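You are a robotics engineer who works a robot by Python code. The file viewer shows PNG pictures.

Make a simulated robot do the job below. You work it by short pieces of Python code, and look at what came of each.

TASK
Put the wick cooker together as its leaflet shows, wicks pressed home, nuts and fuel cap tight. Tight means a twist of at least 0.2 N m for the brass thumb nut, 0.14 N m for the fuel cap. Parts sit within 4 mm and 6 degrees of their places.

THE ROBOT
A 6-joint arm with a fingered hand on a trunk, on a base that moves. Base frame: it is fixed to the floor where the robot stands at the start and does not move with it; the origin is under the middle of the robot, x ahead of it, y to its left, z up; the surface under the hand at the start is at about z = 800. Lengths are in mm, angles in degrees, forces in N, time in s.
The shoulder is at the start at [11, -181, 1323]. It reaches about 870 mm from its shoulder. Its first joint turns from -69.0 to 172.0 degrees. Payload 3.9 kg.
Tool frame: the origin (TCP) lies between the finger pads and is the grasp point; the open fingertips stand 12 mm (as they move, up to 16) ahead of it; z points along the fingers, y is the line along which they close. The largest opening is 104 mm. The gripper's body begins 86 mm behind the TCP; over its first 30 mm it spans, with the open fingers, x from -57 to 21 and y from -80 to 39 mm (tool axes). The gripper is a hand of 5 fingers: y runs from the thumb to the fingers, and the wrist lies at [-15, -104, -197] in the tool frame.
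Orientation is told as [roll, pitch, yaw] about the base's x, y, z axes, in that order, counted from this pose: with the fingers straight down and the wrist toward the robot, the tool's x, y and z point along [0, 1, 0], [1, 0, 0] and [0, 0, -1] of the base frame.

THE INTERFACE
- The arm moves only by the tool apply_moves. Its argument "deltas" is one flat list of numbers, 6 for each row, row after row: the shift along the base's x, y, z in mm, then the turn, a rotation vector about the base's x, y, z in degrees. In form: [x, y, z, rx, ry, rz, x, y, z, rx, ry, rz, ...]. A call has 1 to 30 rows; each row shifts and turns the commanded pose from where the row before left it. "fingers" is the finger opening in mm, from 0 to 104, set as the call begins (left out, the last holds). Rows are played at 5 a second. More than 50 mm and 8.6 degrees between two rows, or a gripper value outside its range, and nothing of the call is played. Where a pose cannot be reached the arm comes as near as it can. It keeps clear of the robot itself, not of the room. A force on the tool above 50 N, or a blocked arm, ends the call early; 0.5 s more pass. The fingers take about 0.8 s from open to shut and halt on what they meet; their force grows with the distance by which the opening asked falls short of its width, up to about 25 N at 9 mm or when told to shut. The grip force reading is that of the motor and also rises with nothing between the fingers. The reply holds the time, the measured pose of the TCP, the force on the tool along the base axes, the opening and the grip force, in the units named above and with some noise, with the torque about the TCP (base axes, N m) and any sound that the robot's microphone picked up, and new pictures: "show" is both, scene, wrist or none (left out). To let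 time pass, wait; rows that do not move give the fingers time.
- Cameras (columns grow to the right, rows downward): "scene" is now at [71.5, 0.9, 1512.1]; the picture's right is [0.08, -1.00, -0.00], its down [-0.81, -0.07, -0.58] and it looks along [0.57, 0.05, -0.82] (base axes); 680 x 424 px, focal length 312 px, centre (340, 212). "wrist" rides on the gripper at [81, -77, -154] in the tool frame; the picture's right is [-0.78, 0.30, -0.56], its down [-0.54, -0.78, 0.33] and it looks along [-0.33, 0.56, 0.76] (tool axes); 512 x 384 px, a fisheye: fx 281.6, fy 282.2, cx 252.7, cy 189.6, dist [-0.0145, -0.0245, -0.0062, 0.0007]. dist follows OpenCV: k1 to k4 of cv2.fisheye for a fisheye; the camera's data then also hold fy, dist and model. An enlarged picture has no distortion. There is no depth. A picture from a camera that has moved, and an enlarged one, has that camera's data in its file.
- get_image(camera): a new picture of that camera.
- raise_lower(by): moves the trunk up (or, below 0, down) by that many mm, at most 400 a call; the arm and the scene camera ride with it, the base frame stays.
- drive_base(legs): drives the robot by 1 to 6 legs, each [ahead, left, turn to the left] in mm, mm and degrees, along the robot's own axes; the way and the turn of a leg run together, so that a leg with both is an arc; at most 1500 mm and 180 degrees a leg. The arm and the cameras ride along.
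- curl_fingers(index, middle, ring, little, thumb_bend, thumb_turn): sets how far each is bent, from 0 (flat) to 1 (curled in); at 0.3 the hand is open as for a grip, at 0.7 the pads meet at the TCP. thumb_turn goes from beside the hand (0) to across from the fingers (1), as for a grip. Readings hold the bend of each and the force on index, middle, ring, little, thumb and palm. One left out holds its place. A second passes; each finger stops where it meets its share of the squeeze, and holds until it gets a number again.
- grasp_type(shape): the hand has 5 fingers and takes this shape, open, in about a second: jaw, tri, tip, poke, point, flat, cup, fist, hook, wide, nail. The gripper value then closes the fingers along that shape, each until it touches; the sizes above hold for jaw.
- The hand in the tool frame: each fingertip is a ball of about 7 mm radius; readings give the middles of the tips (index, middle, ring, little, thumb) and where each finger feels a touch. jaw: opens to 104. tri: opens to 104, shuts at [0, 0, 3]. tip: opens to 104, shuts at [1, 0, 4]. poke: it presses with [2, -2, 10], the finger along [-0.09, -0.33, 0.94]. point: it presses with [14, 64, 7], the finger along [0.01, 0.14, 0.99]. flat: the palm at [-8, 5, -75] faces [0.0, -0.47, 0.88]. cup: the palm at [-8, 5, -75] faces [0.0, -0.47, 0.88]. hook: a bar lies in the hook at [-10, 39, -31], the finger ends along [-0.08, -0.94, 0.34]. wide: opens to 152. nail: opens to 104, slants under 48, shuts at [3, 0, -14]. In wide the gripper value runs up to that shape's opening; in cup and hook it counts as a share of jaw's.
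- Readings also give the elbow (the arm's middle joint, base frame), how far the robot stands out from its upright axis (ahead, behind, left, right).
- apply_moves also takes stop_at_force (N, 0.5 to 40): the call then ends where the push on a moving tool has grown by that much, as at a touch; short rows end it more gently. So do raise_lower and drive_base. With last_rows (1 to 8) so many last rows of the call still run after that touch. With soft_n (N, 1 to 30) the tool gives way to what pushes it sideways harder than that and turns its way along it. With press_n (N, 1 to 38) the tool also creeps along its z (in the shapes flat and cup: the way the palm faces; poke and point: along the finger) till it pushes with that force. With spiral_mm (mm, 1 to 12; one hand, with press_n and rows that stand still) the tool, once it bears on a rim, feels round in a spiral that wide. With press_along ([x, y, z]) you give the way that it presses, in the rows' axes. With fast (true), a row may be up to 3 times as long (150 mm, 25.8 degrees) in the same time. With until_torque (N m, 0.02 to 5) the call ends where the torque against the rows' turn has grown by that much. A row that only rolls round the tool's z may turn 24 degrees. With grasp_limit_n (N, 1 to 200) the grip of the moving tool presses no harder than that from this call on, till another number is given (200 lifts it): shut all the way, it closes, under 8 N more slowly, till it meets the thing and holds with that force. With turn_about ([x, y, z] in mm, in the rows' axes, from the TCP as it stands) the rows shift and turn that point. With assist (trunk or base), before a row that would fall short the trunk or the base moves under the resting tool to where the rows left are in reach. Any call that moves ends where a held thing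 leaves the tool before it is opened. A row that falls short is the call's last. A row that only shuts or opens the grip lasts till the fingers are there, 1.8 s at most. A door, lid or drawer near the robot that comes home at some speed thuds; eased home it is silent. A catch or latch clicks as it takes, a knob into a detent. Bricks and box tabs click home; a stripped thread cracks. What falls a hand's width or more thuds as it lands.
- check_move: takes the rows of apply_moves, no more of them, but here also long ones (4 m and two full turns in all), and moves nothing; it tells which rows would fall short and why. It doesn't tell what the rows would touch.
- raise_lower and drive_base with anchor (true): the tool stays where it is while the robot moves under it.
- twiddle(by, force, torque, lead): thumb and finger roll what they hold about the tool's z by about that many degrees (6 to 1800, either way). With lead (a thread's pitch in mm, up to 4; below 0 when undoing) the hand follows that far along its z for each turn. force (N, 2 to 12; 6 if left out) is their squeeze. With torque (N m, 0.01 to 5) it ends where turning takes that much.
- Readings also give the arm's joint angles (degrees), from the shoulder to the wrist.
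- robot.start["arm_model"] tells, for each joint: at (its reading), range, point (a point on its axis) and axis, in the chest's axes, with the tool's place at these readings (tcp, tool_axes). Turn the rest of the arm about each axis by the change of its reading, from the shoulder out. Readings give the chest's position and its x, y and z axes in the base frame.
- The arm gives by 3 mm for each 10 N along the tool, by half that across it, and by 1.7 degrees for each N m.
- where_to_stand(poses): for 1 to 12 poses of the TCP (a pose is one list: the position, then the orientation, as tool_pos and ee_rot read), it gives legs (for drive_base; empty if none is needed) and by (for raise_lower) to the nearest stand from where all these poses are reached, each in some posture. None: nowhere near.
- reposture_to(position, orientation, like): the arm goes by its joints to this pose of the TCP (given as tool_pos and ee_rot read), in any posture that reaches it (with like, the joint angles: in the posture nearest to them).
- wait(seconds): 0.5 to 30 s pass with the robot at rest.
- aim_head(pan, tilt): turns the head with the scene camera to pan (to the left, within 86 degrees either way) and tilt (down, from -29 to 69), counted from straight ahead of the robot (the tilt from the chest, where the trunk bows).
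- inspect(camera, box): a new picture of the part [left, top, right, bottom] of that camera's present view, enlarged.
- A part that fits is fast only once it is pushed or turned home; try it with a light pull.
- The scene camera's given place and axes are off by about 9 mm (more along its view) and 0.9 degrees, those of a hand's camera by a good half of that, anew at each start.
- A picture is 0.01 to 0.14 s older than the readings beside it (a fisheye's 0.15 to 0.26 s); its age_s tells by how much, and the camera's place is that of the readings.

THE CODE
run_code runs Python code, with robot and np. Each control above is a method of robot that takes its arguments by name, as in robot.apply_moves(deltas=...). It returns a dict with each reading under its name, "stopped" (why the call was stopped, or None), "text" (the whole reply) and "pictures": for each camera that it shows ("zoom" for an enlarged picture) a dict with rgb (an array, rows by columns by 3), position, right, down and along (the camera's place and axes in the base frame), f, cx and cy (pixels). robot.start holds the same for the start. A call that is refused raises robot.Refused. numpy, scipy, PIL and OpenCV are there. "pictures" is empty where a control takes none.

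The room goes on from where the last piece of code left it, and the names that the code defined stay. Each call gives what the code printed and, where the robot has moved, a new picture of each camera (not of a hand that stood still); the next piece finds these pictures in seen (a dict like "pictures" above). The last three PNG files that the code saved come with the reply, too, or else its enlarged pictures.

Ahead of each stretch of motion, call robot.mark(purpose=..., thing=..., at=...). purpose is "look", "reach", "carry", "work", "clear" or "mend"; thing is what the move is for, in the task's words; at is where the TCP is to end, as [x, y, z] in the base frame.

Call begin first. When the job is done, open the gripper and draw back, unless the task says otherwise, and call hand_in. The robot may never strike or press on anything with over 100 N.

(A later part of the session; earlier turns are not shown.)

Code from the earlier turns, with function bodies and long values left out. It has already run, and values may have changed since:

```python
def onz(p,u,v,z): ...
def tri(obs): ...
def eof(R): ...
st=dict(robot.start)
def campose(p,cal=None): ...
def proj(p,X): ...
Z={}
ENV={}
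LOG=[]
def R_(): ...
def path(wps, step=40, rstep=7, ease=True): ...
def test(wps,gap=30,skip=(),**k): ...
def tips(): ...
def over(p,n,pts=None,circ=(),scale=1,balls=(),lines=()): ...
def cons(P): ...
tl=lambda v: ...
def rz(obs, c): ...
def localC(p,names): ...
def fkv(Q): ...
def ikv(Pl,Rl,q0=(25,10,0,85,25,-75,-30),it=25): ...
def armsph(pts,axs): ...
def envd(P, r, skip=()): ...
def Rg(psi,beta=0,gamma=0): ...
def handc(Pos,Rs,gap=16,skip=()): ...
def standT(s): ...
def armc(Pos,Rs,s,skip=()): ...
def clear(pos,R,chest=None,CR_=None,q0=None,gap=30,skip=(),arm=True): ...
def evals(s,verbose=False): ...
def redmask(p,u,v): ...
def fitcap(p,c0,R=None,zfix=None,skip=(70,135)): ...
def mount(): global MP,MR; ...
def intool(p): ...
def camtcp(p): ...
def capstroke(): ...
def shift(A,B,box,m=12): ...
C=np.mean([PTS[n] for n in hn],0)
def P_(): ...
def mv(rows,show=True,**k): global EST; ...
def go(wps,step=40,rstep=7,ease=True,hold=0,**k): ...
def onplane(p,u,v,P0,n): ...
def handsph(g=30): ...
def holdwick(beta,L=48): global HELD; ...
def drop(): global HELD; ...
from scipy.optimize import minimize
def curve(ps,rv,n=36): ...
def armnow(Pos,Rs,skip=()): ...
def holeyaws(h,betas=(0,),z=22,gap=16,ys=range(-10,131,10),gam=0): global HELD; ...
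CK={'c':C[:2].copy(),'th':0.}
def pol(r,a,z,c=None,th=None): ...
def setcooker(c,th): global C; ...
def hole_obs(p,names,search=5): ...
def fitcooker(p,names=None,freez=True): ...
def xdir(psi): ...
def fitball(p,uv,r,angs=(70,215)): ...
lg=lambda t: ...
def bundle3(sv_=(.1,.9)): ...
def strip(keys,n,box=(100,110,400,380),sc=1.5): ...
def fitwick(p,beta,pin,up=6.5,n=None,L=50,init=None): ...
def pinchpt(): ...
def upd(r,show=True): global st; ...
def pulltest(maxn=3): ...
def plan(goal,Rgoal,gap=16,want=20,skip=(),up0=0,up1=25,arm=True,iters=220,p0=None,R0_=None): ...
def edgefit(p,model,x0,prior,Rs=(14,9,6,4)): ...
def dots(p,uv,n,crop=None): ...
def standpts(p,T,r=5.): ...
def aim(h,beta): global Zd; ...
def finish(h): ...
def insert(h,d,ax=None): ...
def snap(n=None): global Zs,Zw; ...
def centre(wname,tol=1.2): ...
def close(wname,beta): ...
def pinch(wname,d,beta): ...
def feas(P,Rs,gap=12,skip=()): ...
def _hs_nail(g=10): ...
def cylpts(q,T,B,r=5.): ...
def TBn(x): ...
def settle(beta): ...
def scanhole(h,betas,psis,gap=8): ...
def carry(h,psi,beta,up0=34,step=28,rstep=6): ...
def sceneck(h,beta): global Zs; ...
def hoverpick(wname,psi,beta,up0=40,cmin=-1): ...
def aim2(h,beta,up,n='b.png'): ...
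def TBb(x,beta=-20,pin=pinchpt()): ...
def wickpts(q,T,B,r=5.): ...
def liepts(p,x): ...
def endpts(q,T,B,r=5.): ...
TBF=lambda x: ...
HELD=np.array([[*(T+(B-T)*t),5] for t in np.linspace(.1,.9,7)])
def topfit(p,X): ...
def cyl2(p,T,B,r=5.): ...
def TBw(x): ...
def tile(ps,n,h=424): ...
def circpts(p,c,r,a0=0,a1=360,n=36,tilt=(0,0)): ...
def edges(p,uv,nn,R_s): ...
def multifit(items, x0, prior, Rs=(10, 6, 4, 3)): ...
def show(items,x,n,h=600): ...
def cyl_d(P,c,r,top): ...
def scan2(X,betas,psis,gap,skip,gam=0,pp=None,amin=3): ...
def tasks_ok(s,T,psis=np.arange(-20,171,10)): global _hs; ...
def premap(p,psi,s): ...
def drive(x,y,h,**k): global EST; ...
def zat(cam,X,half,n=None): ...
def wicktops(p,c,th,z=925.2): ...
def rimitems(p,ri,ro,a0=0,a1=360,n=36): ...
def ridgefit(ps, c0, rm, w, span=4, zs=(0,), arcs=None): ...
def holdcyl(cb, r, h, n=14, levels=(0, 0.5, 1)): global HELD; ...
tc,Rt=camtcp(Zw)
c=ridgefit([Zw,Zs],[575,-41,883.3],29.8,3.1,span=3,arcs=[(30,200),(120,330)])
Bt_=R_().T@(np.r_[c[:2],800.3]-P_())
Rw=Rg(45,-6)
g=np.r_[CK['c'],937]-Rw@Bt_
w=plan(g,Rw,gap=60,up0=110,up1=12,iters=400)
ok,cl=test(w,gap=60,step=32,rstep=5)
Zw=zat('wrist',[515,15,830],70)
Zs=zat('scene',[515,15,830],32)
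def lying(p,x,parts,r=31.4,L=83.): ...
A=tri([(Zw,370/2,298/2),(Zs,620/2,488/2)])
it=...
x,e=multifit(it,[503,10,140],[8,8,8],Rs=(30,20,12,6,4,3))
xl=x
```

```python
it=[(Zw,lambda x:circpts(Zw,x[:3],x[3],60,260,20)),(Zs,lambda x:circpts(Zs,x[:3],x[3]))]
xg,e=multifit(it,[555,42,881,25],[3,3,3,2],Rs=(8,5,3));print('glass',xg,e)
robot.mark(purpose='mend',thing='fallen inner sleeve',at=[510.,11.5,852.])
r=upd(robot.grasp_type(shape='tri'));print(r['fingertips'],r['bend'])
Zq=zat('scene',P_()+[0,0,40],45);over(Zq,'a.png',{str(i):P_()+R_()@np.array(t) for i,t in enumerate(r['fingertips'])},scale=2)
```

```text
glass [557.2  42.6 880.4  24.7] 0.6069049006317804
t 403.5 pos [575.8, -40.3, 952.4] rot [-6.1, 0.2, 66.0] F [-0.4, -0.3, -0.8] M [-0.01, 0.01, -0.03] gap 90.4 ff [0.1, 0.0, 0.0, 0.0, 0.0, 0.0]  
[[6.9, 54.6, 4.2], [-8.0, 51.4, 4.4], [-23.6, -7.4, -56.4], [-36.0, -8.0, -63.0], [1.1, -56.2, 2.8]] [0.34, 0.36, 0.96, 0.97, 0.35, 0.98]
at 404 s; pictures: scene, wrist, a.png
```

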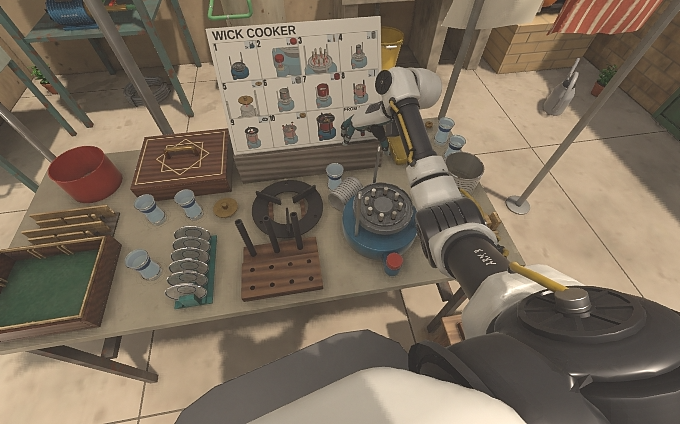

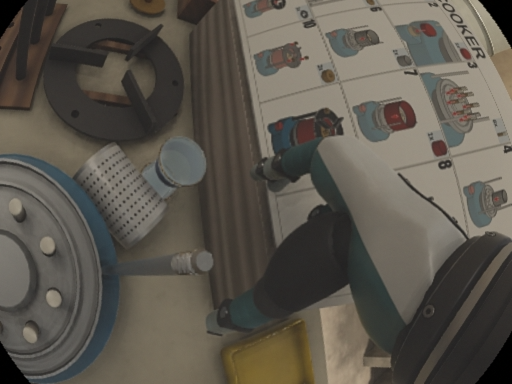

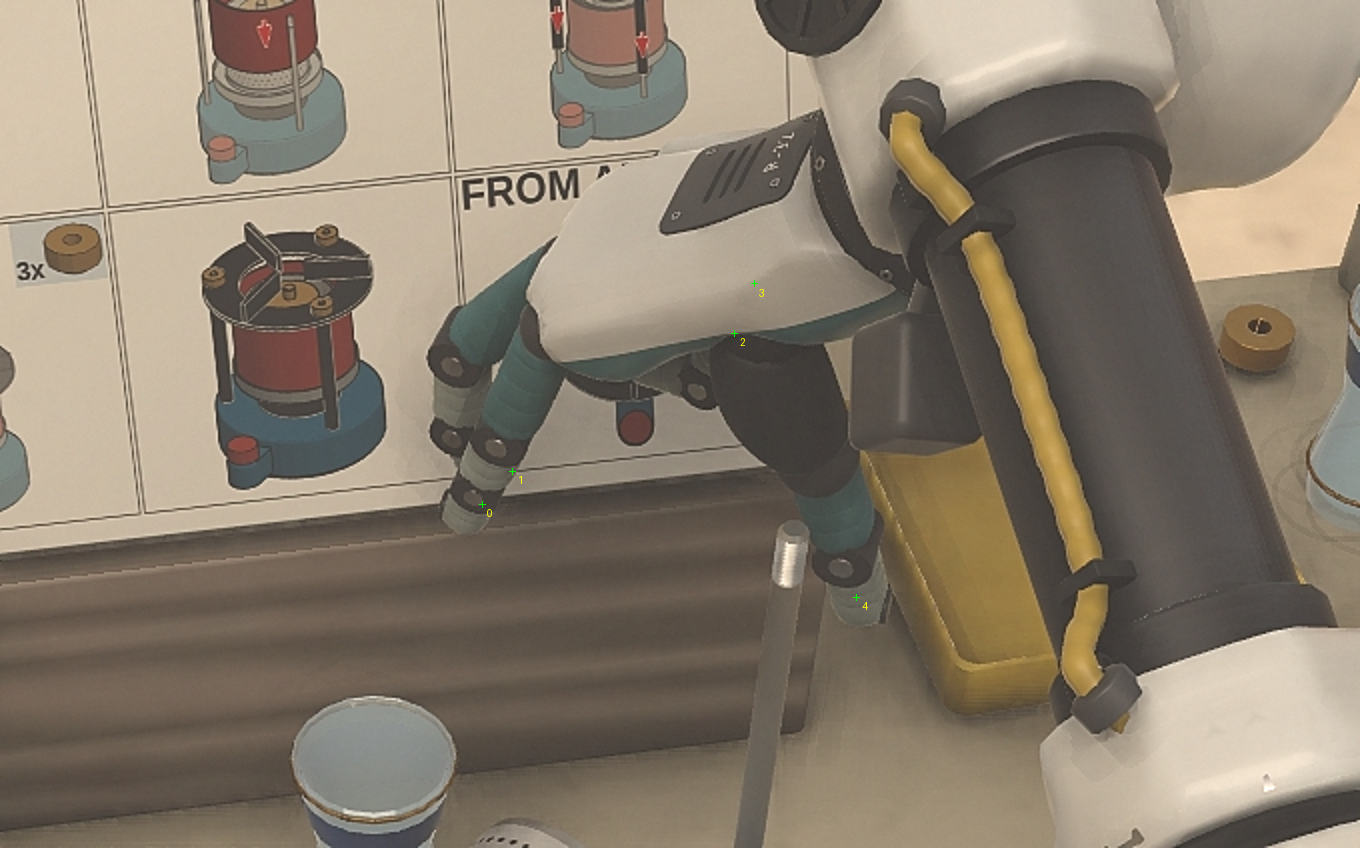

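```python
def _hs_tri(g=30):
    S=[]
    def chain(pts,n=3):
        for a,b in zip(pts[:-1],pts[1:]):
            for t in np.linspace(0,1,n,endpoint=False): S.append(np.array(a)*(1-t)+np.array(b)*t)
        S.append(np.array(pts[-1],float))
    chain([(7,g/2+7.7,4,7.5),(7.5,g*.42+19,-9,8),(8,32+g*.22,-29,9),(10,28,-70,11)])
    chain([(-8.5,g/2+7.7,4,7.5),(-9,g*.42+22,-10,8),(-9.5,36+g*.24,-31,9),(-10,28,-75,11)])
    chain([(-29,26,-77,11),(-27,22,-44,9),(-24,-7,-56,8)]);chain([(-47,20,-78,11),(-42,14,-52,9),(-36,-8,-63,8)])
    chain([(0,-g/2-7.7,3,9),(0,-g*.42-18,-8,10),(0,-34-g*.15,-40,15),(0,-35,-80,17)])
    for x in(6,-10,-26,-41): chain([(x,15,-88,17),(x,-10,-100,17),(x,-35,-112,17)],2)
    S+=[[-15,-58,-135,36],[-15,-78,-163,45],[-15,-104,-197,52],[81,-77,-154,28],[70,-88,-175,25],[40,-95,-185,22]]
    return np.array(S,float)
_hs=_hs_tri;PT=np.array([0,-.8,3.5])
ENV['glass']=(xg[:2],25,881)
for k in('rodB','rodL','rodR'): ENV[k]=(ENV[k][0],4,1025)
for psi in(141.3,-38.7):
    for beta in(-25,-20,-15,-10,-5,0,5,10,15,20):
        R=Rg(psi,beta);p=np.r_[xl[:2],849]-R@PT;c,q,e=clear(p,R,gap=98);d,dt,da,e,Q,body=feas(p[None],R[None],98);print(psi,beta,c,round(e[0]),Q[0].round(),round(body[0]))
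```

```text
Traceback (most recent call last):
  File "code161", line 19, in <module>
    R=Rg(psi,beta);p=np.r_[xl[:2],849]-R@PT;c,q,e=clear(p,R,gap=98);d,dt,da,e,Q,body=feas(p[None],R[None],98);print(psi,beta,c,round(e[0]),Q[0].round(),round(body[0]))
                                                  ~~~~~^^^^^^^^^^^^
  File "code32", line 52, in clear
    Q,e,pts,axs=ikv(((pos-ch)@Rb)[None],(Rb.T@R)[None],st['joint angles'] if q0 is None else q0);q=Q[0];e=e[0]
                ~~~^^^^^^^^^^^^^^^^^^^^^^^^^^^^^^^^^^^^^^^^^^^^^^^^^^^^^^^^^^^^^^^^^^^^^^^^^^^^^
  File "code32", line 15, in ikv
    p,R,pts,axs=fkv(Q)
                ~~~^^^
  File "code32", line 7, in fkv
    pts[:,i]=R@PT[i]+t;axs[:,i]=R@AX[i]
             ~^~~~~~
ValueError: matmul: Input operand 1 does not have enough dimensions (has 0, gufunc core with signature (n?,k),(k,m?)->(n?,m?) requires 1)
at 404 s; pictures: none, as the robot has not moved
```

```python
PT=np.array(robot.start['arm_model']['point']);PTRI=np.array([0,-.8,3.5])
p,R,_,_=fkv(np.array([st['joint angles']]));print(np.array(st['chest axes']).T@p[0]+st['chest position'],P_())
for psi in(141.3,-38.7):
    for beta in(-25,-20,-15,-10,-5,0,5,10,15,20):
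        R=Rg(psi,beta);p=np.r_[xl[:2],849]-R@PTRI;c,q,e=clear(p,R,gap=98);d,dt,da,e,Q,body=feas(p[None],R[None],98);print(psi,beta,c,round(e[0]),Q[0].round(),round(body[0]))
```

```text
[573.9 -36.2 956.1] [575.7 -41.3 953.1]
141.3 -25 [(-11, 'rodB', 'wrist'), (6, 'burner', 'hand9'), (13, 'plate', 'hand10')] 0 [  50.   17.    0.   33.   53.  -95. -142.] 189
141.3 -20 [(-2, 'rodB', 'wrist'), (12, 'burner', 'hand9'), (13, 'plate', 'hand10')] 2 [  57.   15.    0.   19.   47.  -92. -144.] 179
141.3 -15 [(6, 'rodB', 'wrist'), (13, 'plate', 'hand10'), (17, 'tank', 'hand4')] 10 [  55.   14.    0.   26.   44.  -96. -138.] 171
141.3 -10 [(13, 'plate', 'hand10'), (17, 'rodB', 'wrist'), (19, 'tank', 'hand4')] 20 [  53.   13.    0.   30.   41. -100. -133.] 163
141.3 -5 [(8, 'leaf', 'wrist'), (12, 'plate', 'hand11'), (17, 'rodB', 'cam')] 29 [  62.   11.    0.   12.   35.  -95. -135.] 159
141.3 0 [(-5, 'leaf', 'wrist'), (10, 'rodB', 'cam'), (12, 'plate', 'hand11')] 38 [  65.   10.    0.    9.   31.  -95. -133.] 152
141.3 5 [(-18, 'leaf', 'wrist'), (8, 'rodB', 'cam'), (11, 'plate', 'hand12')] 46 [  67.    9.    0.    5.   28.  -95. -131.] 145
141.3 10 [(-31, 'leaf', 'wrist'), (8, 'glass', 'hand30'), (10, 'plate', 'hand12')] 55 [  68.    8.    0.    2.   25.  -95. -129.] 139
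141.3 15 [(-44, 'leaf', 'wrist'), (4, 'glass', 'hand30'), (9, 'plate', 'hand12')] 66 [  66.    7.    0.    7.   23.  -99. -125.] 134
141.3 20 [(-57, 'leaf', 'wrist'), (0, 'glass', 'hand30'), (8, 'plate', 'hand13')] 72 [  56.    6.    0.   26.   23. -109. -118.] 128
-38.7 -25 [(6, 'glass', 'hand7'), (15, 'plate', 'hand37'), (23, 'tube2', 'arm')] 0 [ 48.  -7.   0.  23. -49. -81.  70.] 53
-38.7 -20 [(9, 'glass', 'hand7'), (16, 'plate', 'hand37'), (18, 'tube2', 'arm')] 0 [ 42.  -7.   0.  36. -47. -81.  68.] 51
-38.7 -15 [(12, 'glass', 'hand7'), (17, 'plate', 'hand37'), (17, 'tube2', 'arm')] 0 [ 37.  -6.   0.  45. -45. -80.  67.] 49
-38.7 -10 [(15, 'glass', 'hand7'), (17, 'tube2', 'arm'), (18, 'plate', 'hand36')] 0 [ 34.  -6.   0.  52. -43. -79.  67.] 44
-38.7 -5 [(15, 'rodB', 'hand27'), (16, 'burner', 'hand30'), (18, 'plate', 'hand36')] 0 [ 30.  -5.   0.  58. -40. -77.  67.] 38
-38.7 0 [(10, 'rodB', 'hand27'), (11, 'burner', 'hand30'), (19, 'plate', 'hand35')] 0 [ 27.  -5.   0.  63. -38. -75.  68.] 34
-38.7 5 [(5, 'burner', 'hand29'), (5, 'rodB', 'hand27'), (19, 'plate', 'hand35')] 0 [ 24.  -4.   0.  68. -36. -72.  69.] 29
-38.7 10 [(0, 'burner', 'hand29'), (2, 'rodB', 'hand27'), (11, 'rodL', 'wrist')] 0 [ 21.  -3.   0.  72. -33. -69.  70.] 21
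-38.7 15 [(-7, 'rodL', 'wrist'), (-6, 'burner', 'hand28'), (0, 'rodB', 'hand59')] 0 [ 19.  -2.   0.  75. -31. -65.  72.] 13
-38.7 20 [(-24, 'rodL', 'wrist'), (-11, 'burner', 'hand28'), (-3, 'h0', 'hand61')] 0 [ 16.  -2.   0.  78. -28. -62.  74.] 16
at 404 s; pictures: none, as the robot has not moved
```

```python
Wd=Z['w3_deck']
for n,uv,z in(('toast1',(571,411),806),('toast2',(545,875),806),('toast3',(300,520),806),('slat',(495,447),850),('nut2',(793,404),811),('nut1',(50,763),811),('tray',(940,258),825),('tray2',(962,435),825),('outer',(830,685),884)):
    print(n,onz(Wd,uv[0]/2,uv[1]/2,z).round())
ENV['toast']=(np.array([395.,-295]),(50,105,9.7),855);ENV['nut2']=(np.array([550.4,-225.6]),15,812);ENV['nut1']=(np.array([313.,-267]),15,812);ENV['tray']=(np.array([735.,-198]),(80,75,9.7),828)
def lieH(c,phi,P,R,r=31.4):
    a=np.array([np.cos(np.radians(phi)),np.sin(np.radians(phi)),0]);l=np.array([-a[1],a[0],0]);t=np.linspace(0,2*np.pi,14,endpoint=False)
    W=np.concatenate([np.r_[c,831.7]+a*s+(r-3)*(np.outer(np.cos(t),l)+np.outer(np.sin(t),[0,0,1])) for s in(-38,0,38)]);return np.c_[(W-P)@R,np.full(len(W),4.)]
out=[]
for x in(540,560,580):
  for y in(-130,-150,-170):
    for phi in range(160,331,10):
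        a=np.array([np.cos(np.radians(phi)),np.sin(np.radians(phi)),0]);c=np.array([x,y])
        R1=Rg(phi-180,-8);P1=np.r_[c,849]-R1@PTRI
        HELD=lieH(c,phi,P1,R1);d1,_,da1,e1,Q1,b1=feas(P1[None],R1[None],98);drop()
        if d1[0]<6 or e1[0]>1 or da1[0]<6: continue
        for psi,beta in((phi-90,-45),(phi+90-360,45),(phi-90,-55),(phi+90-360,55)):
            R2=Rg(psi,beta);P2=np.r_[c,831.7]+a*22-R2@PTRI;d2,dt,da2,e2,Q2,b2=feas(P2[None],R2[None],78)
            if e2[0]<1: out.append((round(min(d1[0],d2[0],da2[0],dt[0])),x,y,phi,psi,beta,round(d1[0]),round(d2[0]),round(dt[0]),round(da2[0]),Q1[0].round().tolist(),Q2[0].round().tolist()))
for o in sorted(out,key=lambda t:-t[0])[:14]: print(o)
print('place');scan2([*C[:2],964],(-55,-45,-35,35,45,55),np.arange(-40,151,10),72,('inner',),pp=PTRI)
```

```text
toast1 [ 432. -202.  806.]
toast2 [ 464. -386.  806.]
toast3 [ 347. -218.  806.]
slat [ 406. -195.  850.]
nut2 [ 550. -227.  811.]
nut1 [ 311. -268.  811.]
tray [ 652. -149.  825.]
tray2 [ 678. -276.  825.]
outer [ 562. -328.  884.]
(5, 560, -130, 260, -10, 45, 22, 5, 18, 33, [40.0, 29.0, 0.0, 45.0, 58.0, -75.0, -86.0], [14.0, 36.0, 0.0, 63.0, 75.0, -36.0, 9.0])
(5, 560, -150, 240, -30, 55, 15, 5, 17, 5, [28.0, 31.0, 0.0, 61.0, 54.0, -65.0, -60.0], [3.0, 32.0, 0.0, 72.0, 50.0, -15.0, 48.0])
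(3, 580, -130, 250, -20, 55, 21, 3, 17, 33, [41.0, 28.0, 0.0, 43.0, 55.0, -69.0, -78.0], [14.0, 35.0, 0.0, 59.0, 85.0, -26.0, 10.0])
(0, 540, -150, 250, -20, 55, 12, 0, 17, 47, [27.0, 33.0, 0.0, 63.0, 60.0, -70.0, -69.0], [3.0, 39.0, 0.0, 70.0, 86.0, -22.0, 15.0])
(0, 560, -130, 250, -20, 55, 23, 0, 17, 27, [33.0, 30.0, 0.0, 55.0, 56.0, -70.0, -72.0], [8.0, 35.0, 0.0, 67.0, 81.0, -24.0, 16.0])
(0, 560, -130, 260, -10, 55, 22, 0, 17, 58, [40.0, 29.0, 0.0, 45.0, 58.0, -75.0, -86.0], [18.0, 38.0, 0.0, 51.0, 100.0, -38.0, -10.0])
(0, 580, -130, 250, -20, 45, 21, 7, 18, 0, [41.0, 28.0, 0.0, 43.0, 55.0, -69.0, -78.0], [13.0, 32.0, 0.0, 65.0, 55.0, -29.0, 30.0])
(-1, 540, -150, 250, -20, 45, 12, -1, 18, 14, [27.0, 33.0, 0.0, 63.0, 60.0, -70.0, -69.0], [2.0, 36.0, 0.0, 75.0, 55.0, -26.0, 37.0])
(-5, 560, -130, 250, -20, 45, 23, 0, 18, -5, [33.0, 30.0, 0.0, 55.0, 56.0, -70.0, -72.0], [8.0, 33.0, 0.0, 71.0, 52.0, -28.0, 36.0])
(-5, 580, -150, 240, -30, 55, 17, -5, 17, 3, [35.0, 30.0, 0.0, 51.0, 53.0, -65.0, -65.0], [8.0, 32.0, 0.0, 67.0, 57.0, -16.0, 40.0])
(-8, 560, -150, 250, -20, 45, 17, -8, 18, 15, [34.0, 32.0, 0.0, 53.0, 58.0, -70.0, -74.0], [7.0, 35.0, 0.0, 70.0, 58.0, -27.0, 32.0])
(-11, 560, -150, 250, -20, 55, 17, -11, 17, 52, [34.0, 32.0, 0.0, 53.0, 58.0, -70.0, -74.0], [8.0, 38.0, 0.0, 64.0, 89.0, -25.0, 10.0])
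(-13, 580, -150, 250, -20, 45, 24, -13, 18, 20, [43.0, 30.0, 0.0, 39.0, 56.0, -69.0, -81.0], [13.0, 34.0, 0.0, 64.0, 61.0, -29.0, 26.0])
(-14, 560, -150, 240, -30, 45, 15, 5, 18, -14, [28.0, 31.0, 0.0, 61.0, 54.0, -65.0, -60.0], [4.0, 31.0, 0.0, 74.0, 29.0, -24.0, 61.0])
place
-55 [(-40, 8, 37, 0, 56, -110, 42), (-30, 13, 32, 0, 65, -103, 16), (-20, 12, 32, 0, 74, -95, -13), (-10, 7, 36, 0, 82, -86, -38), (80, 8, 122, 0, 127, -39, 221), (90, 13, 109, 0, 126, -30, 282), (100, 12, 98, 0, 124, -21, 330), (110, 7, 87, 0, 120, -16, 354)]
-45 [(-40, 11, 55, 0, 68, -109, 34), (-30, 15, 57, 0, 75, -102, 12), (-20, 14, 60, 0, 82, -94, -17), (-10, 8, 68, 0, 89, -87, -33), (70, 6, 123, 0, 128, -56, 186), (80, 11, 114, 0, 127, -48, 250), (90, 15, 102, 0, 126, -39, 300), (100, 14, 93, 0, 124, -31, 333), (110, 8, 87, 0, 120, -32, 344)]
-35 [(-40, 15, 55, 0, 78, -107, 29), (-30, 18, 63, 0, 84, -101, 7), (-20, 15, 69, 0, 90, -94, -16), (-10, 11, 72, 0, 96, -88, -23), (0, 7, 72, 0, 102, -83, -26), (10, 8, 74, 0, 108, -79, -23), (20, 10, 79, 0, 113, -76, -9), (30, 9, 86, 0, 118, -75, 15), (40, 9, 94, 0, 122, -74, 50), (50, 8, 104, 0, 125, -72, 99), (60, 8, 115, 0, 127, -68, 157), (70, 13, 117, 0, 127, -62, 216), (80, 15, 107, 0, 127, -55, 267), (90, 18, 98, 0, 125, -48, 302), (100, 15, 93, 0, 122, -46, 320), (110, 11, 90, 0, 117, -50, 322), (120, 7, 89, 0, 112, -60, 311), (130, 8, 91, 0, 105, -73, 294), (140, 10, 95, 0, 99, -86, 274), (150, 9, 101, 0, 93, -99, 257)]
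35 [(10, 5, 76, 0, 117, -39, 321), (20, 7, 74, 0, 112, -44, 318), (30, 11, 76, 0, 106, -54, 302), (40, 12, 81, 0, 99, -66, 282), (50, 14, 88, 0, 92, -79, 261), (60, 13, 86, 0, 84, -91, 246), (130, 5, 30, 30, 3, -115, 167), (140, 7, 30, 34, 2, -115, 151), (150, 11, 27, 47, 2, -115, 135)]
45 [(30, 8, 73, 0, 98, -55, 299), (40, 10, 81, 0, 90, -70, 274), (50, 10, 87, 0, 82, -85, 255), (60, 8, 77, 0, 73, -98, 240), (150, 8, 37, 102, 2, -115, 125)]
55 [(30, 7, 75, 0, 89, -60, 290), (40, 9, 84, 0, 80, -76, 264), (50, 8, 81, 0, 70, -91, 249), (60, 5, 66, 0, 59, -104, 254)]
at 404 s; pictures: none, as the robot has not moved
```

```python
def evalspot(v,sg,verbose=False,s=None):
    global HELD
    x,y,phi,beta,off=v;a=np.array([np.cos(np.radians(phi)),np.sin(np.radians(phi)),0]);c=np.array([x,y])
    R1=Rg(phi-180,-8);P1=np.r_[c,849]-R1@PTRI;psi=phi-90 if sg<0 else phi-270
    R2=Rg(psi,sg*beta);P2=np.r_[c,831.7]+a*off-R2@PTRI
    HELD=lieH(c,phi,P1,R1);d1,_,da1,e1,Q1,b1=feas(P1[None],R1[None],96)
    if verbose: print(clear(P1,R1,gap=96)[0],Q1.round(),b1.round())
    drop();d2,dt,da2,e2,Q2,b2=feas(P2[None],R2[None],76)
    if verbose: print(clear(P2,R2,gap=76)[0],dt,Q2.round(),b2.round())
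    return -min(d1[0],da1[0],d2[0],da2[0],dt[0])+e1[0]+e2[0]+max(0,-b1[0])+max(0,-b2[0])+max(0,abs(beta-47)-9)+max(0,abs(off-18)-8)+max(0,25-abs(Q2[0,5]))*.5
for v0,sg in(([560,-130,260,45,22],1),([560,-150,240,50,22],1),([570,-150,200,45,22],-1),([560,-160,180,50,20],-1),([560,-170,220,45,20],-1)):
    s=minimize(evalspot,v0,args=(sg,),method='Nelder-Mead',options=dict(maxfev=250,initial_simplex=np.r_[[v0],np.array(v0)+np.diag([15,15,10,6,5])]));print(sg,s.x.round(1),round(s.fun,1));evalspot(s.x,sg,True)
```

```text
1 [ 578.9 -119.1  257.7   45.6   19.5] -16.2
[(21, 'lbox', 'hand29'), (21, 'leaf', 'hand27'), (35, 'tray', 'hand78')] [[ 49.  27.   0.  31.  55. -71. -89.]] [239.]
[(16, 'outer', 'hand60'), (16, 'rodR', 'arm'), (16, 'tank', 'hand37')] [17.5] [[ 18.  33.   0.  59.  70. -34.  11.]] [205.]
1 [ 550.6 -158.6  239.7   47.1   25.7] -3.6
[(6, 'nut2', 'hand105'), (11, 'rodR', 'cam'), (27, 'tank', 'hand85')] [[ 25.  33.   0.  65.  55. -65. -58.]] [217.]
[(6, 'outer', 'hand59'), (6, 'rodR', 'arm'), (6, 'tank', 'hand37')] [17.3] [[  0.  32.   0.  75.  32. -21.  62.]] [203.]
-1 [ 577.8 -122.4  203.8   38.    12.9] 0.9
[(-1, 'lbox', 'hand13'), (-1, 'rodB', 'cam'), (0, 'rodR', 'arm')] [[ 26.  21.   0.  67.  18. -56. -12.]] [171.]
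[(-1, 'tank', 'hand7'), (17, 'burner', 'hand44'), (24, 'toast', 'cam')] [19.2] [[  40.   32.    0.   34.   77.  -75. -144.]] [251.]
-1 [ 565.  -144.4  192.7   38.    10. ] 2.3
[(-2, 'rodB', 'cam'), (-2, 'rodR', 'arm'), (14, 'tank', 'hand37')] [[ 22.  22.   0.  70.  10. -57.   3.]] [156.]
[(-2, 'tank', 'hand7'), (12, 'burner', 'hand44'), (22, 'nut2', 'hand35')] [19.2] [[  23.   36.    0.   58.   81.  -64. -125.]] [221.]
-1 [ 576.9 -122.6  203.7   38.6   10. ] 0.1
[(0, 'lbox', 'hand13'), (0, 'rodB', 'cam'), (0, 'rodR', 'arm')] [[ 26.  21.   0.  67.  18. -56. -12.]] [171.]
[(0, 'tank', 'hand7'), (17, 'burner', 'hand44'), (22, 'toast', 'cam')] [19.1] [[  40.   32.    0.   33.   77.  -75. -145.]] [252.]
at 404 s; pictures: none, as the robot has not moved
```

```python
aL=np.array([np.cos(np.radians(xl[2])),np.sin(np.radians(xl[2])),0])
for i,s_ in enumerate((-14,0,14)): ENV['lie%d'%i]=((np.r_[xl[:2],0]+aL*s_)[:2],27,863)
Rw=Rg(xl[2]-180,-8);g=np.r_[xl[:2],849]-Rw@PTRI
w=plan(g+[0,0,36],Rw,gap=98,up0=40,up1=40,iters=500,want=22);ok,cl=test(w,gap=98,step=36,rstep=7)
rows,poses=path(w,36,7);qq=st['joint angles']
for p,R in poses:
    c,qq,e=clear(p,R,q0=qq,gap=98);print(p.round(),eof(R).round(),c[0],qq.round())
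```

```text
plan [([576.0, -41.0, 993.0], [-6.0, 0.0, 66.0]), ([512.0, 1.0, 1089.0], [-7.0, 1.0, 20.0]), ([512.0, 14.0, 960.0], [-8.0, 0.0, -32.0]), ([511.0, 11.0, 928.0], [-8.0, 0.0, -39.0]), ([511.0, 11.0, 888.0], [-8.0, 0.0, -39.0])]
19 rows; every row is in reach ; clear [(16, 'leaf', 'hand13'), (18, 'lie2', 'hand34'), (19, 'lie0', 'hand0'), (19, 'rodB', 'hand27')] q [ 32.  -6.   0.  61. -41. -83.  62.]
[576. -41. 971.] [-6.  0. 66.] (16, 'leaf', 'hand13') [ 39.  23.   0.  72.  44. -83. -50.]
[ 574.  -41. 1006.] [-6.  0. 65.] (20, 'leaf', 'hand13') [ 41.  24.   0.  76.  44. -88. -46.]
[ 562.  -34. 1035.] [-6.  0. 59.] (28, 'leaf', 'hand13') [ 39.  23.   0.  85.  40. -91. -36.]
[ 550.  -26. 1053.] [-6.  0. 52.] (21, 'rodB', 'hand34') [ 37.  22.   0.  91.  34. -93. -27.]
[ 539.  -19. 1066.] [-6.  0. 45.] (29, 'rodB', 'hand34') [ 36.  19.   0.  96.  28. -95. -19.]
[ 528.  -12. 1076.] [-7.  1. 39.] (42, 'rodB', 'hand34') [ 36.  16.   0. 100.  20. -98. -14.]
[ 520.   -6. 1083.] [-7.  1. 32.] (55, 'leaf', 'hand13') [  36.   12.    0.  102.   12. -100.   -9.]
[ 514.   -1. 1088.] [-7.  1. 25.] (58, 'leaf', 'hand13') [  36.    8.    0.  102.    4. -101.   -5.]
[ 512.    2. 1088.] [-7.  1. 18.] (59, 'leaf', 'hand13') [  37.    5.    0.  101.   -3. -101.   -1.]
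[ 512.    5. 1083.] [-7.  1. 11.] (58, 'leaf', 'hand13') [  37.    2.    0.   99.  -10. -100.    3.]
[ 512.    7. 1071.] [-7.  1.  4.] (58, 'leaf', 'hand13') [ 36.  -0.   0.  97. -17. -99.   8.]
[ 512.    9. 1055.] [-7.  0. -3.] (58, 'leaf', 'hand3') [ 35.  -2.   0.  94. -23. -96.  14.]
[ 512.   11. 1035.] [ -8.   0. -10.] (57, 'leaf', 'hand3') [ 34.  -4.   0.  90. -28. -94.  21.]
[ 512.   13. 1012.] [ -8.   0. -16.] (50, 'rodB', 'hand30') [ 34.  -5.   0.  86. -32. -92.  29.]
[512.  14. 989.] [ -8.   0. -23.] (34, 'rodB', 'hand30') [ 33.  -6.   0.  81. -36. -91.  37.]
[512.  14. 965.] [ -8.   0. -30.] (27, 'rodB', 'hand29') [ 33.  -6.   0.  75. -39. -90.  46.]
[512.  12. 941.] [ -8.   0. -37.] (20, 'rodB', 'hand27') [ 34.  -6.   0.  69. -41. -90.  55.]
[511.  11. 906.] [ -8.   0. -39.] (19, 'rodB', 'hand27') [ 33.  -6.   0.  64. -41. -86.  60.]
[511.  11. 888.] [ -8.   0. -39.] (18, 'lie2', 'hand34') [ 32.  -6.   0.  61. -41. -83.  62.]
at 406 s; pictures: scene, wrist
```

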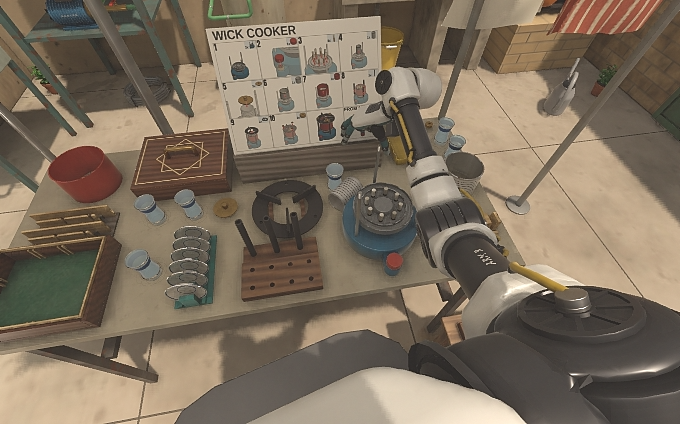

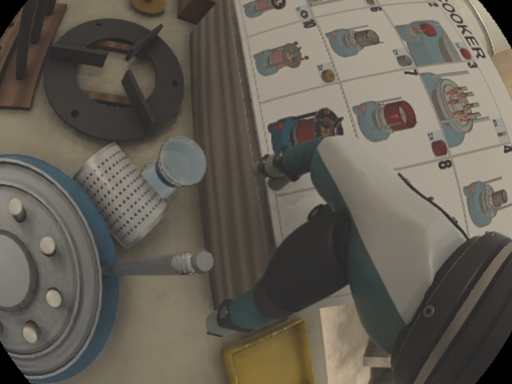

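```python
r=go(w,step=36,rstep=7,hold=2,fingers=102);print(r['fingertips'],r['elbow'])
Zw=zat('wrist',np.r_[xl[:2],850],110);Zs=zat('scene',np.r_[xl[:2],870],40)
it=[(Zw,lambda x:lying(Zw,x,[('side',1,-35,10),('end',1,-70,30),('end',-1,-60,30)]))]
over(Zw,'a.png',{},scale=2);show(it,xl,'b.png',700);over(Zs,'c.png',{},scale=2)
```

```text
t 412.2 pos [509.9, 12.9, 888.1] rot [-8.3, 0.1, -38.6] F [0.17, 0.05, -0.26] M [-0.01, -0.04, -0.02] gap 98.7 ff [0.1, 0.0, 0.0, 0.0, 0.1, 0.0]  
[[8.0, 53.0, 4.8], [-9.5, 57.7, 4.0], [-23.5, -7.7, -56.7], [-36.4, -7.8, -61.7], [0.2, -57.8, 2.4]] [142.2, 1.1, 1064.4]
at 412 s; pictures: scene, wrist, a.png, b.png, c.png
```

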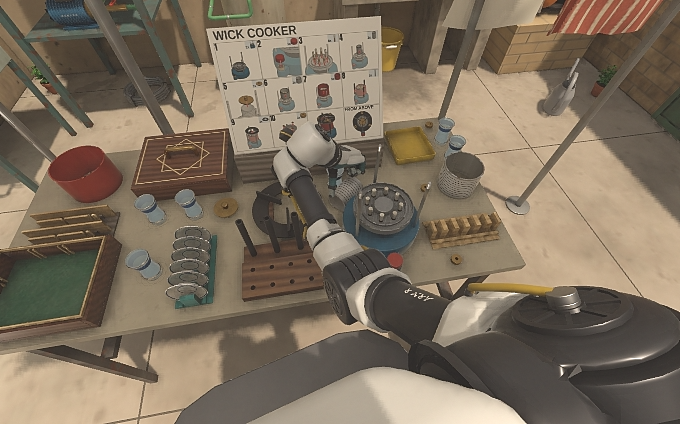

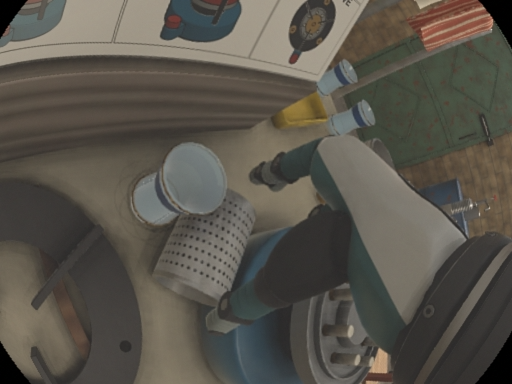

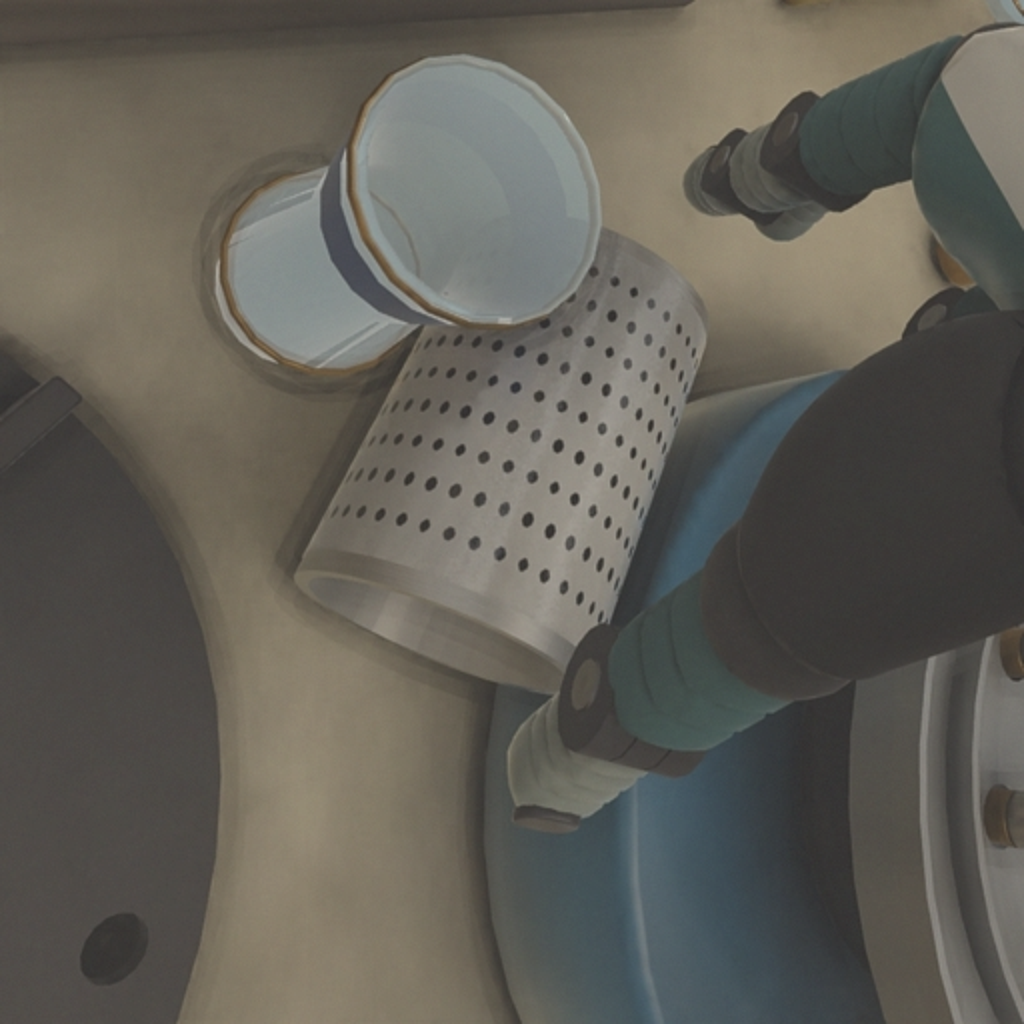

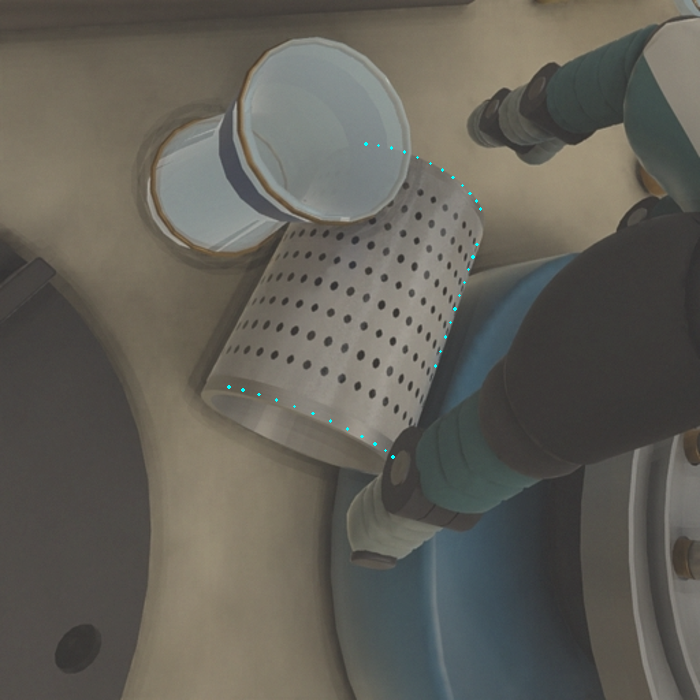

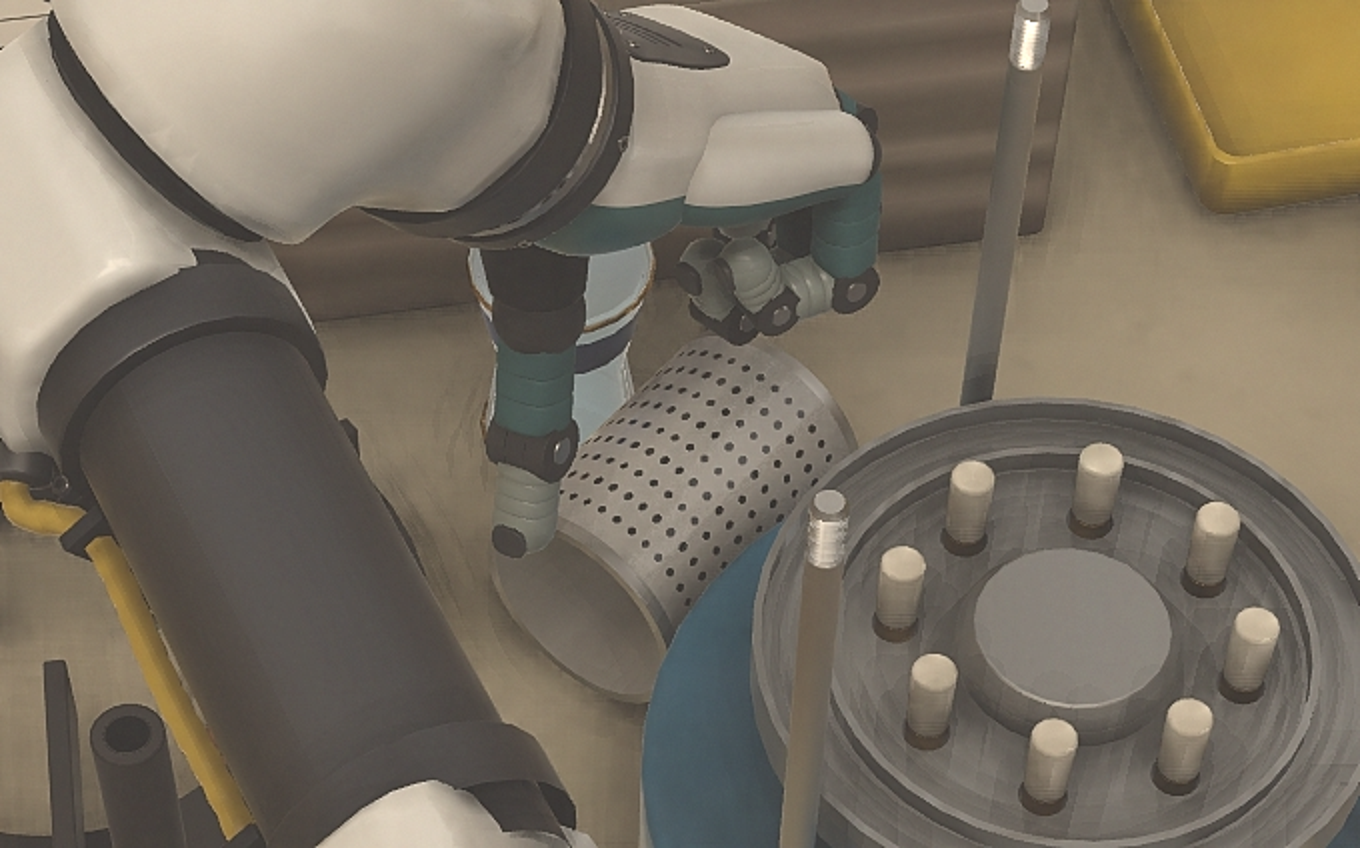

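```python
Rn=R_();g2=np.r_[xl[:2],849]-Rn@np.array([-.3,-2.3,3.7]);d=g2-P_();print(d)
r=mv([[d[0],d[1],-8,0,0,0],[0,0,(d[2]+8)/3,0,0,0],[0,0,(d[2]+8)/3,0,0,0],[0,0,(d[2]+8)/3,0,0,0],[0]*6],stop_at_force=2.5)
if not r['stopped']:
    r=mv(np.zeros((2,6)),fingers=0,grasp_limit_n=8);print(r['fingertips'],r.get('touch'))
Zw=zat('wrist',np.r_[xl[:2],850],110);Zs=zat('scene',np.r_[xl[:2],870],40);tile([Zs,Zw],'a.png',700)
```

```text
[  2.2  -1.5 -35.7]
t 414.2 pos [511.7, 13.0, 852.0] rot [-8.3, 0.1, -38.6] F [0.3, -0.9, -0.3] M [-0.02, 0.02, 0.0] gap 98.7 ff [0.0, 0.0, 0.0, 0.1, 0.1, 0.0]  
t 415.6 pos [511.6, 13.1, 851.9] rot [-8.3, 0.1, -38.6] F [0.01, 0.2, -0.15] M [0.01, 0.0, -0.03] gap 89.4 ff [0.1, 0.3, 0.0, 0.0, 0.2, 0.0]  
[[8.4, 55.4, 4.6], [-9.0, 40.6, 3.6], [-23.5, -7.7, -56.7], [-36.4, -7.8, -61.7], [-0.2, -55.8, 2.9]] [None, [-11.0, 40.1, -2.9], None, None, None]
at 416 s; pictures: scene, wrist, a.png
```

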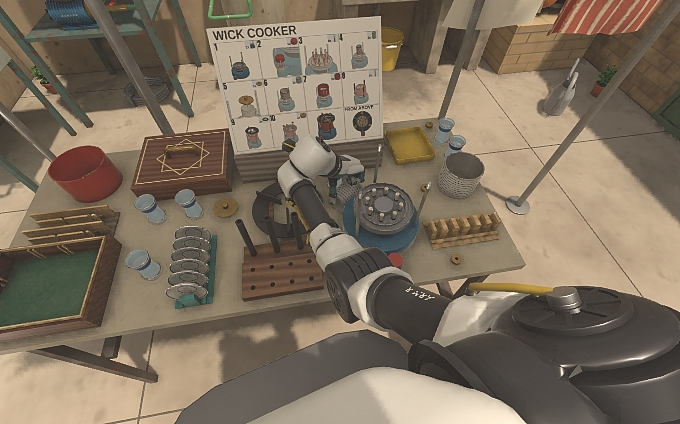

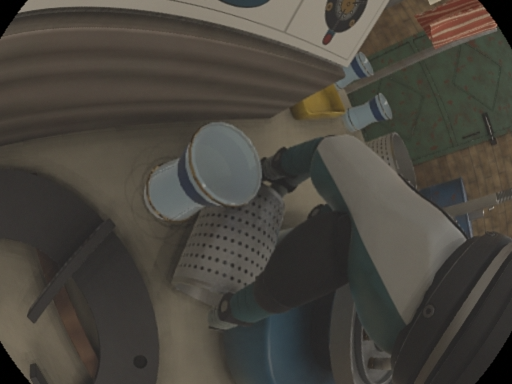

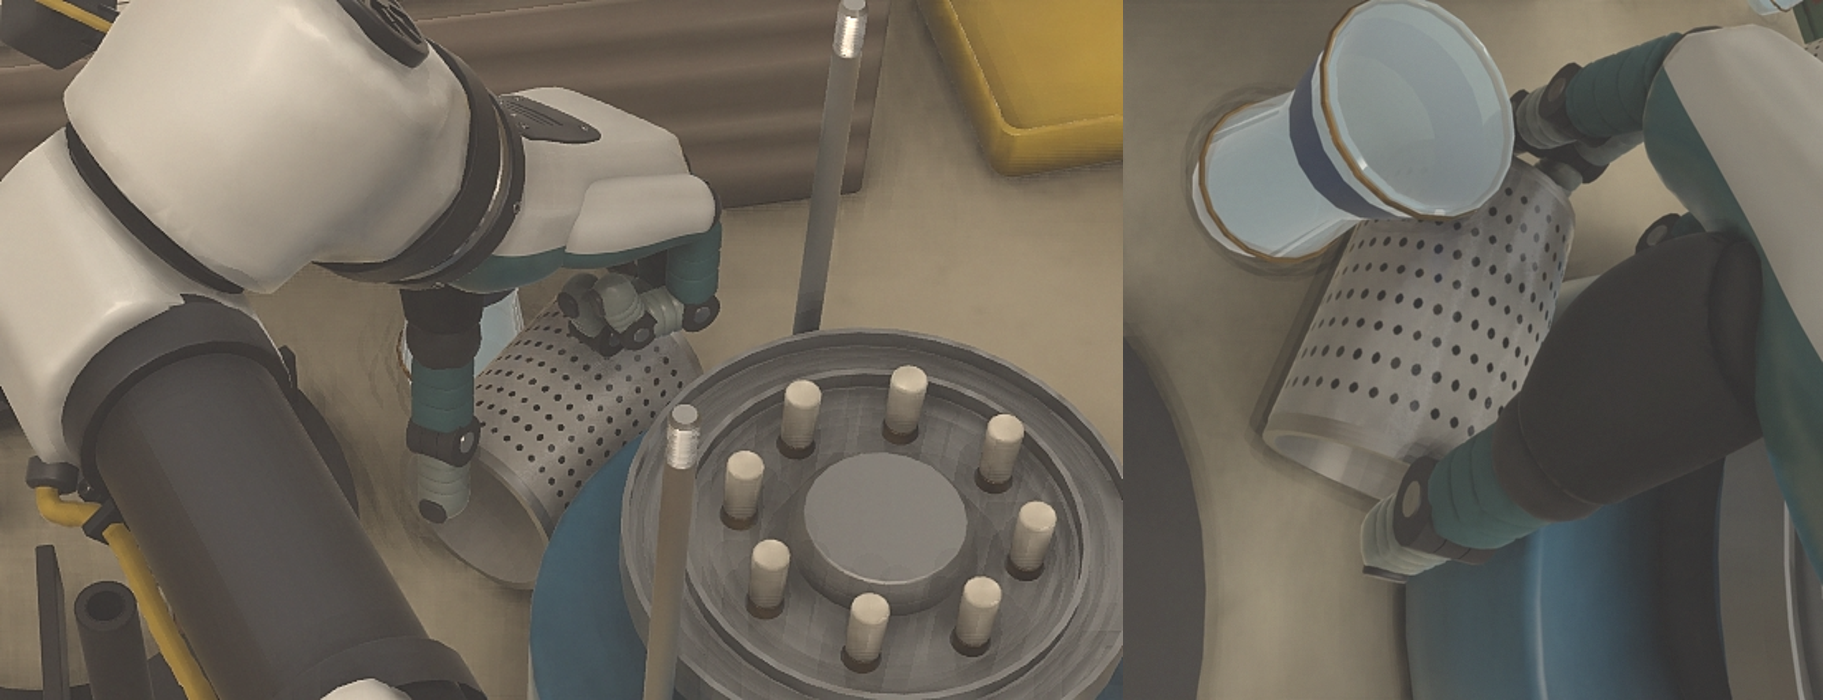

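```python
r=upd(robot.wait(seconds=1.0));print(r['fingertips'],r.get('touch'),r['bend'],r['gripper_force'])
Zw=zat('wrist',np.r_[xl[:2],850],110);Zs=zat('scene',np.r_[xl[:2],870],40);tile([Zs,Zw],'a.png',700)
```

```text
t 416.6 pos [511.7, 13.3, 852.5] rot [-8.3, 0.2, -38.6] F [0.03, 0.25, 0.63] M [0.08, 0.07, 0.0] gap 88.7 ff [2.5, 3.8, 0.1, 0.0, 6.3, 0.1]  
[[9.2, 52.0, 5.2], [-9.5, 39.4, 4.3], [-24.6, -6.6, -61.8], [-36.3, -7.3, -67.8], [0.3, -50.8, 4.2]] [[8.3, 41.9, -8.0], [-8.8, 41.7, -7.6], None, None, [0.7, -43.0, -6.7]] [0.34, 0.46, 1.0, 1.0, 0.32, 0.98] 7.4
at 417 s; pictures: scene, wrist, a.png
```

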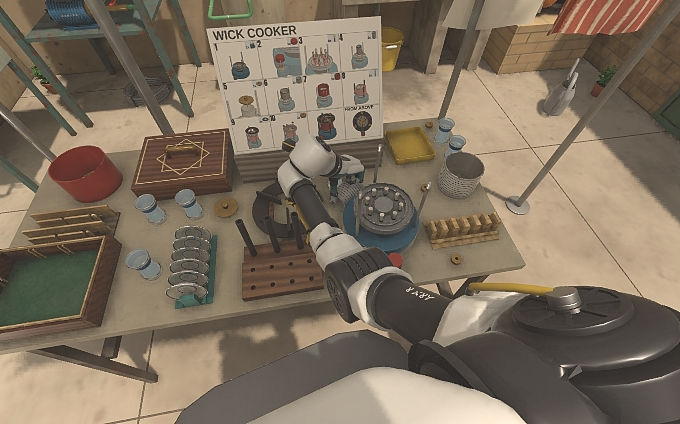

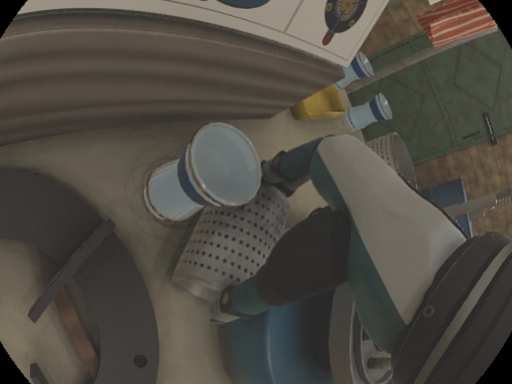

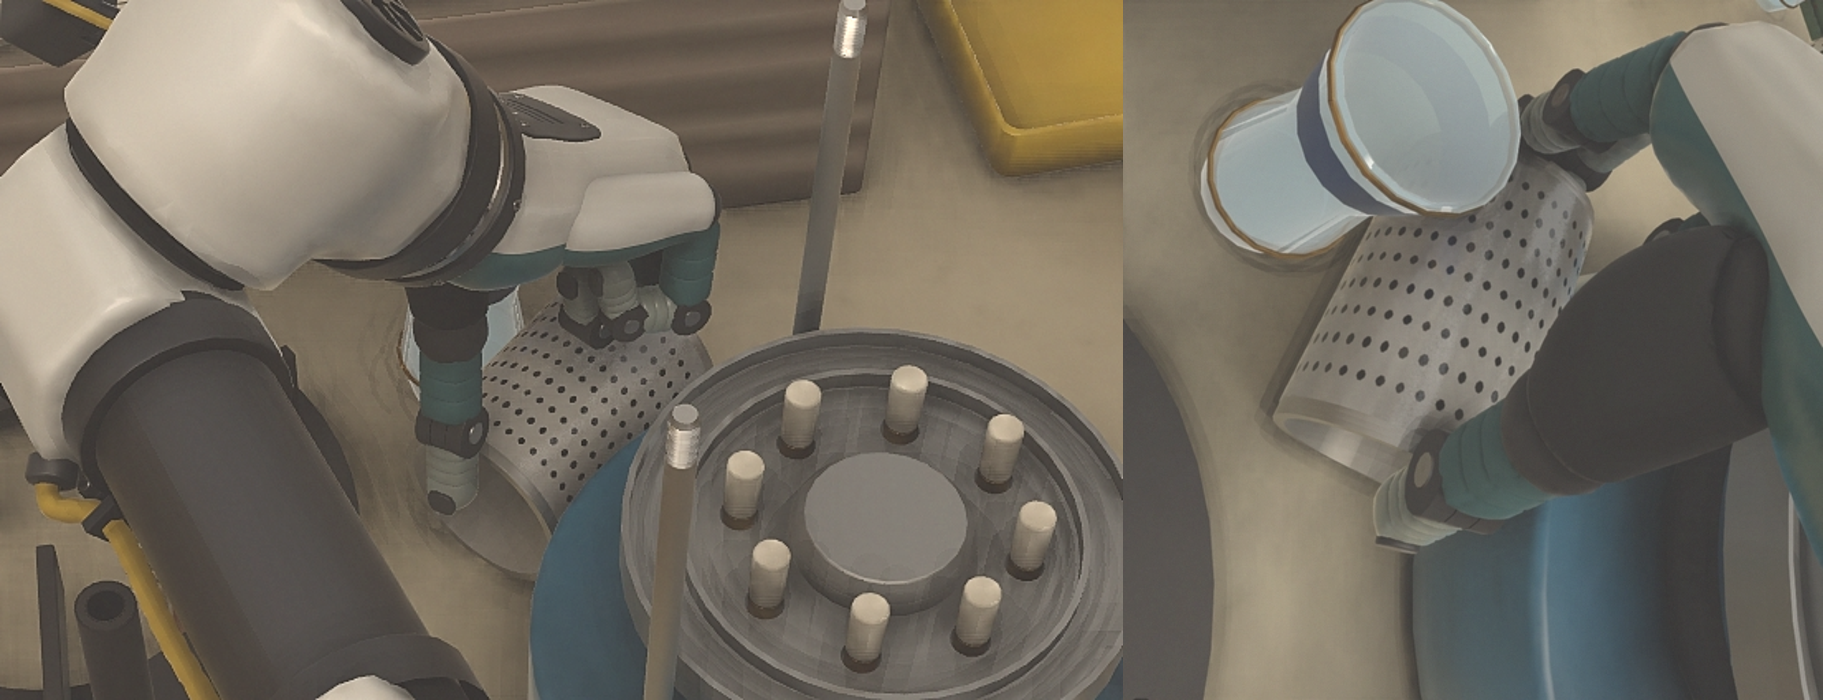

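```python
for i in range(3): ENV.pop('lie%d'%i,None)
HELD=lieH(xl[:2],xl[2],P_(),R_());n_=np.array([-.625,-.78,0])
r=mv([[0,0,0,0,0,0],[0,0,4,0,0,0],[*(n_[:2]*1),8,0,0,0],[*(n_[:2]*3),9,0,0,0],[*(n_[:2]*4),9,0,0,0],[*(n_[:2]*2),5,0,0,0],[0]*6,[0]*6],grasp_limit_n=11);print(r['fingertips'],r.get('touch'))
Zw=zat('wrist',P_(),110);Zs=zat('scene',P_(),40);tile([Zs,Zw],'a.png',700)
```

```text
t 418.4 pos [506.3, 3.5, 888.2] rot [-8.3, 0.1, -38.6] F [1.08, 0.87, -0.16] M [-0.01, -0.06, -0.02] gap 82.1 ff [4.4, 4.8, 0.1, 0.1, 9.2, 0.0]  
[[8.2, 50.8, 5.3], [-8.1, 35.6, 3.9], [-24.4, -4.9, -65.1], [-36.5, -5.9, -69.4], [0.5, -48.3, 3.8]] [[9.0, 42.0, -13.5], [-10.1, 42.0, -8.1], None, None, [-0.6, -43.1, -6.9]]
at 418 s; pictures: scene, wrist, a.png
```

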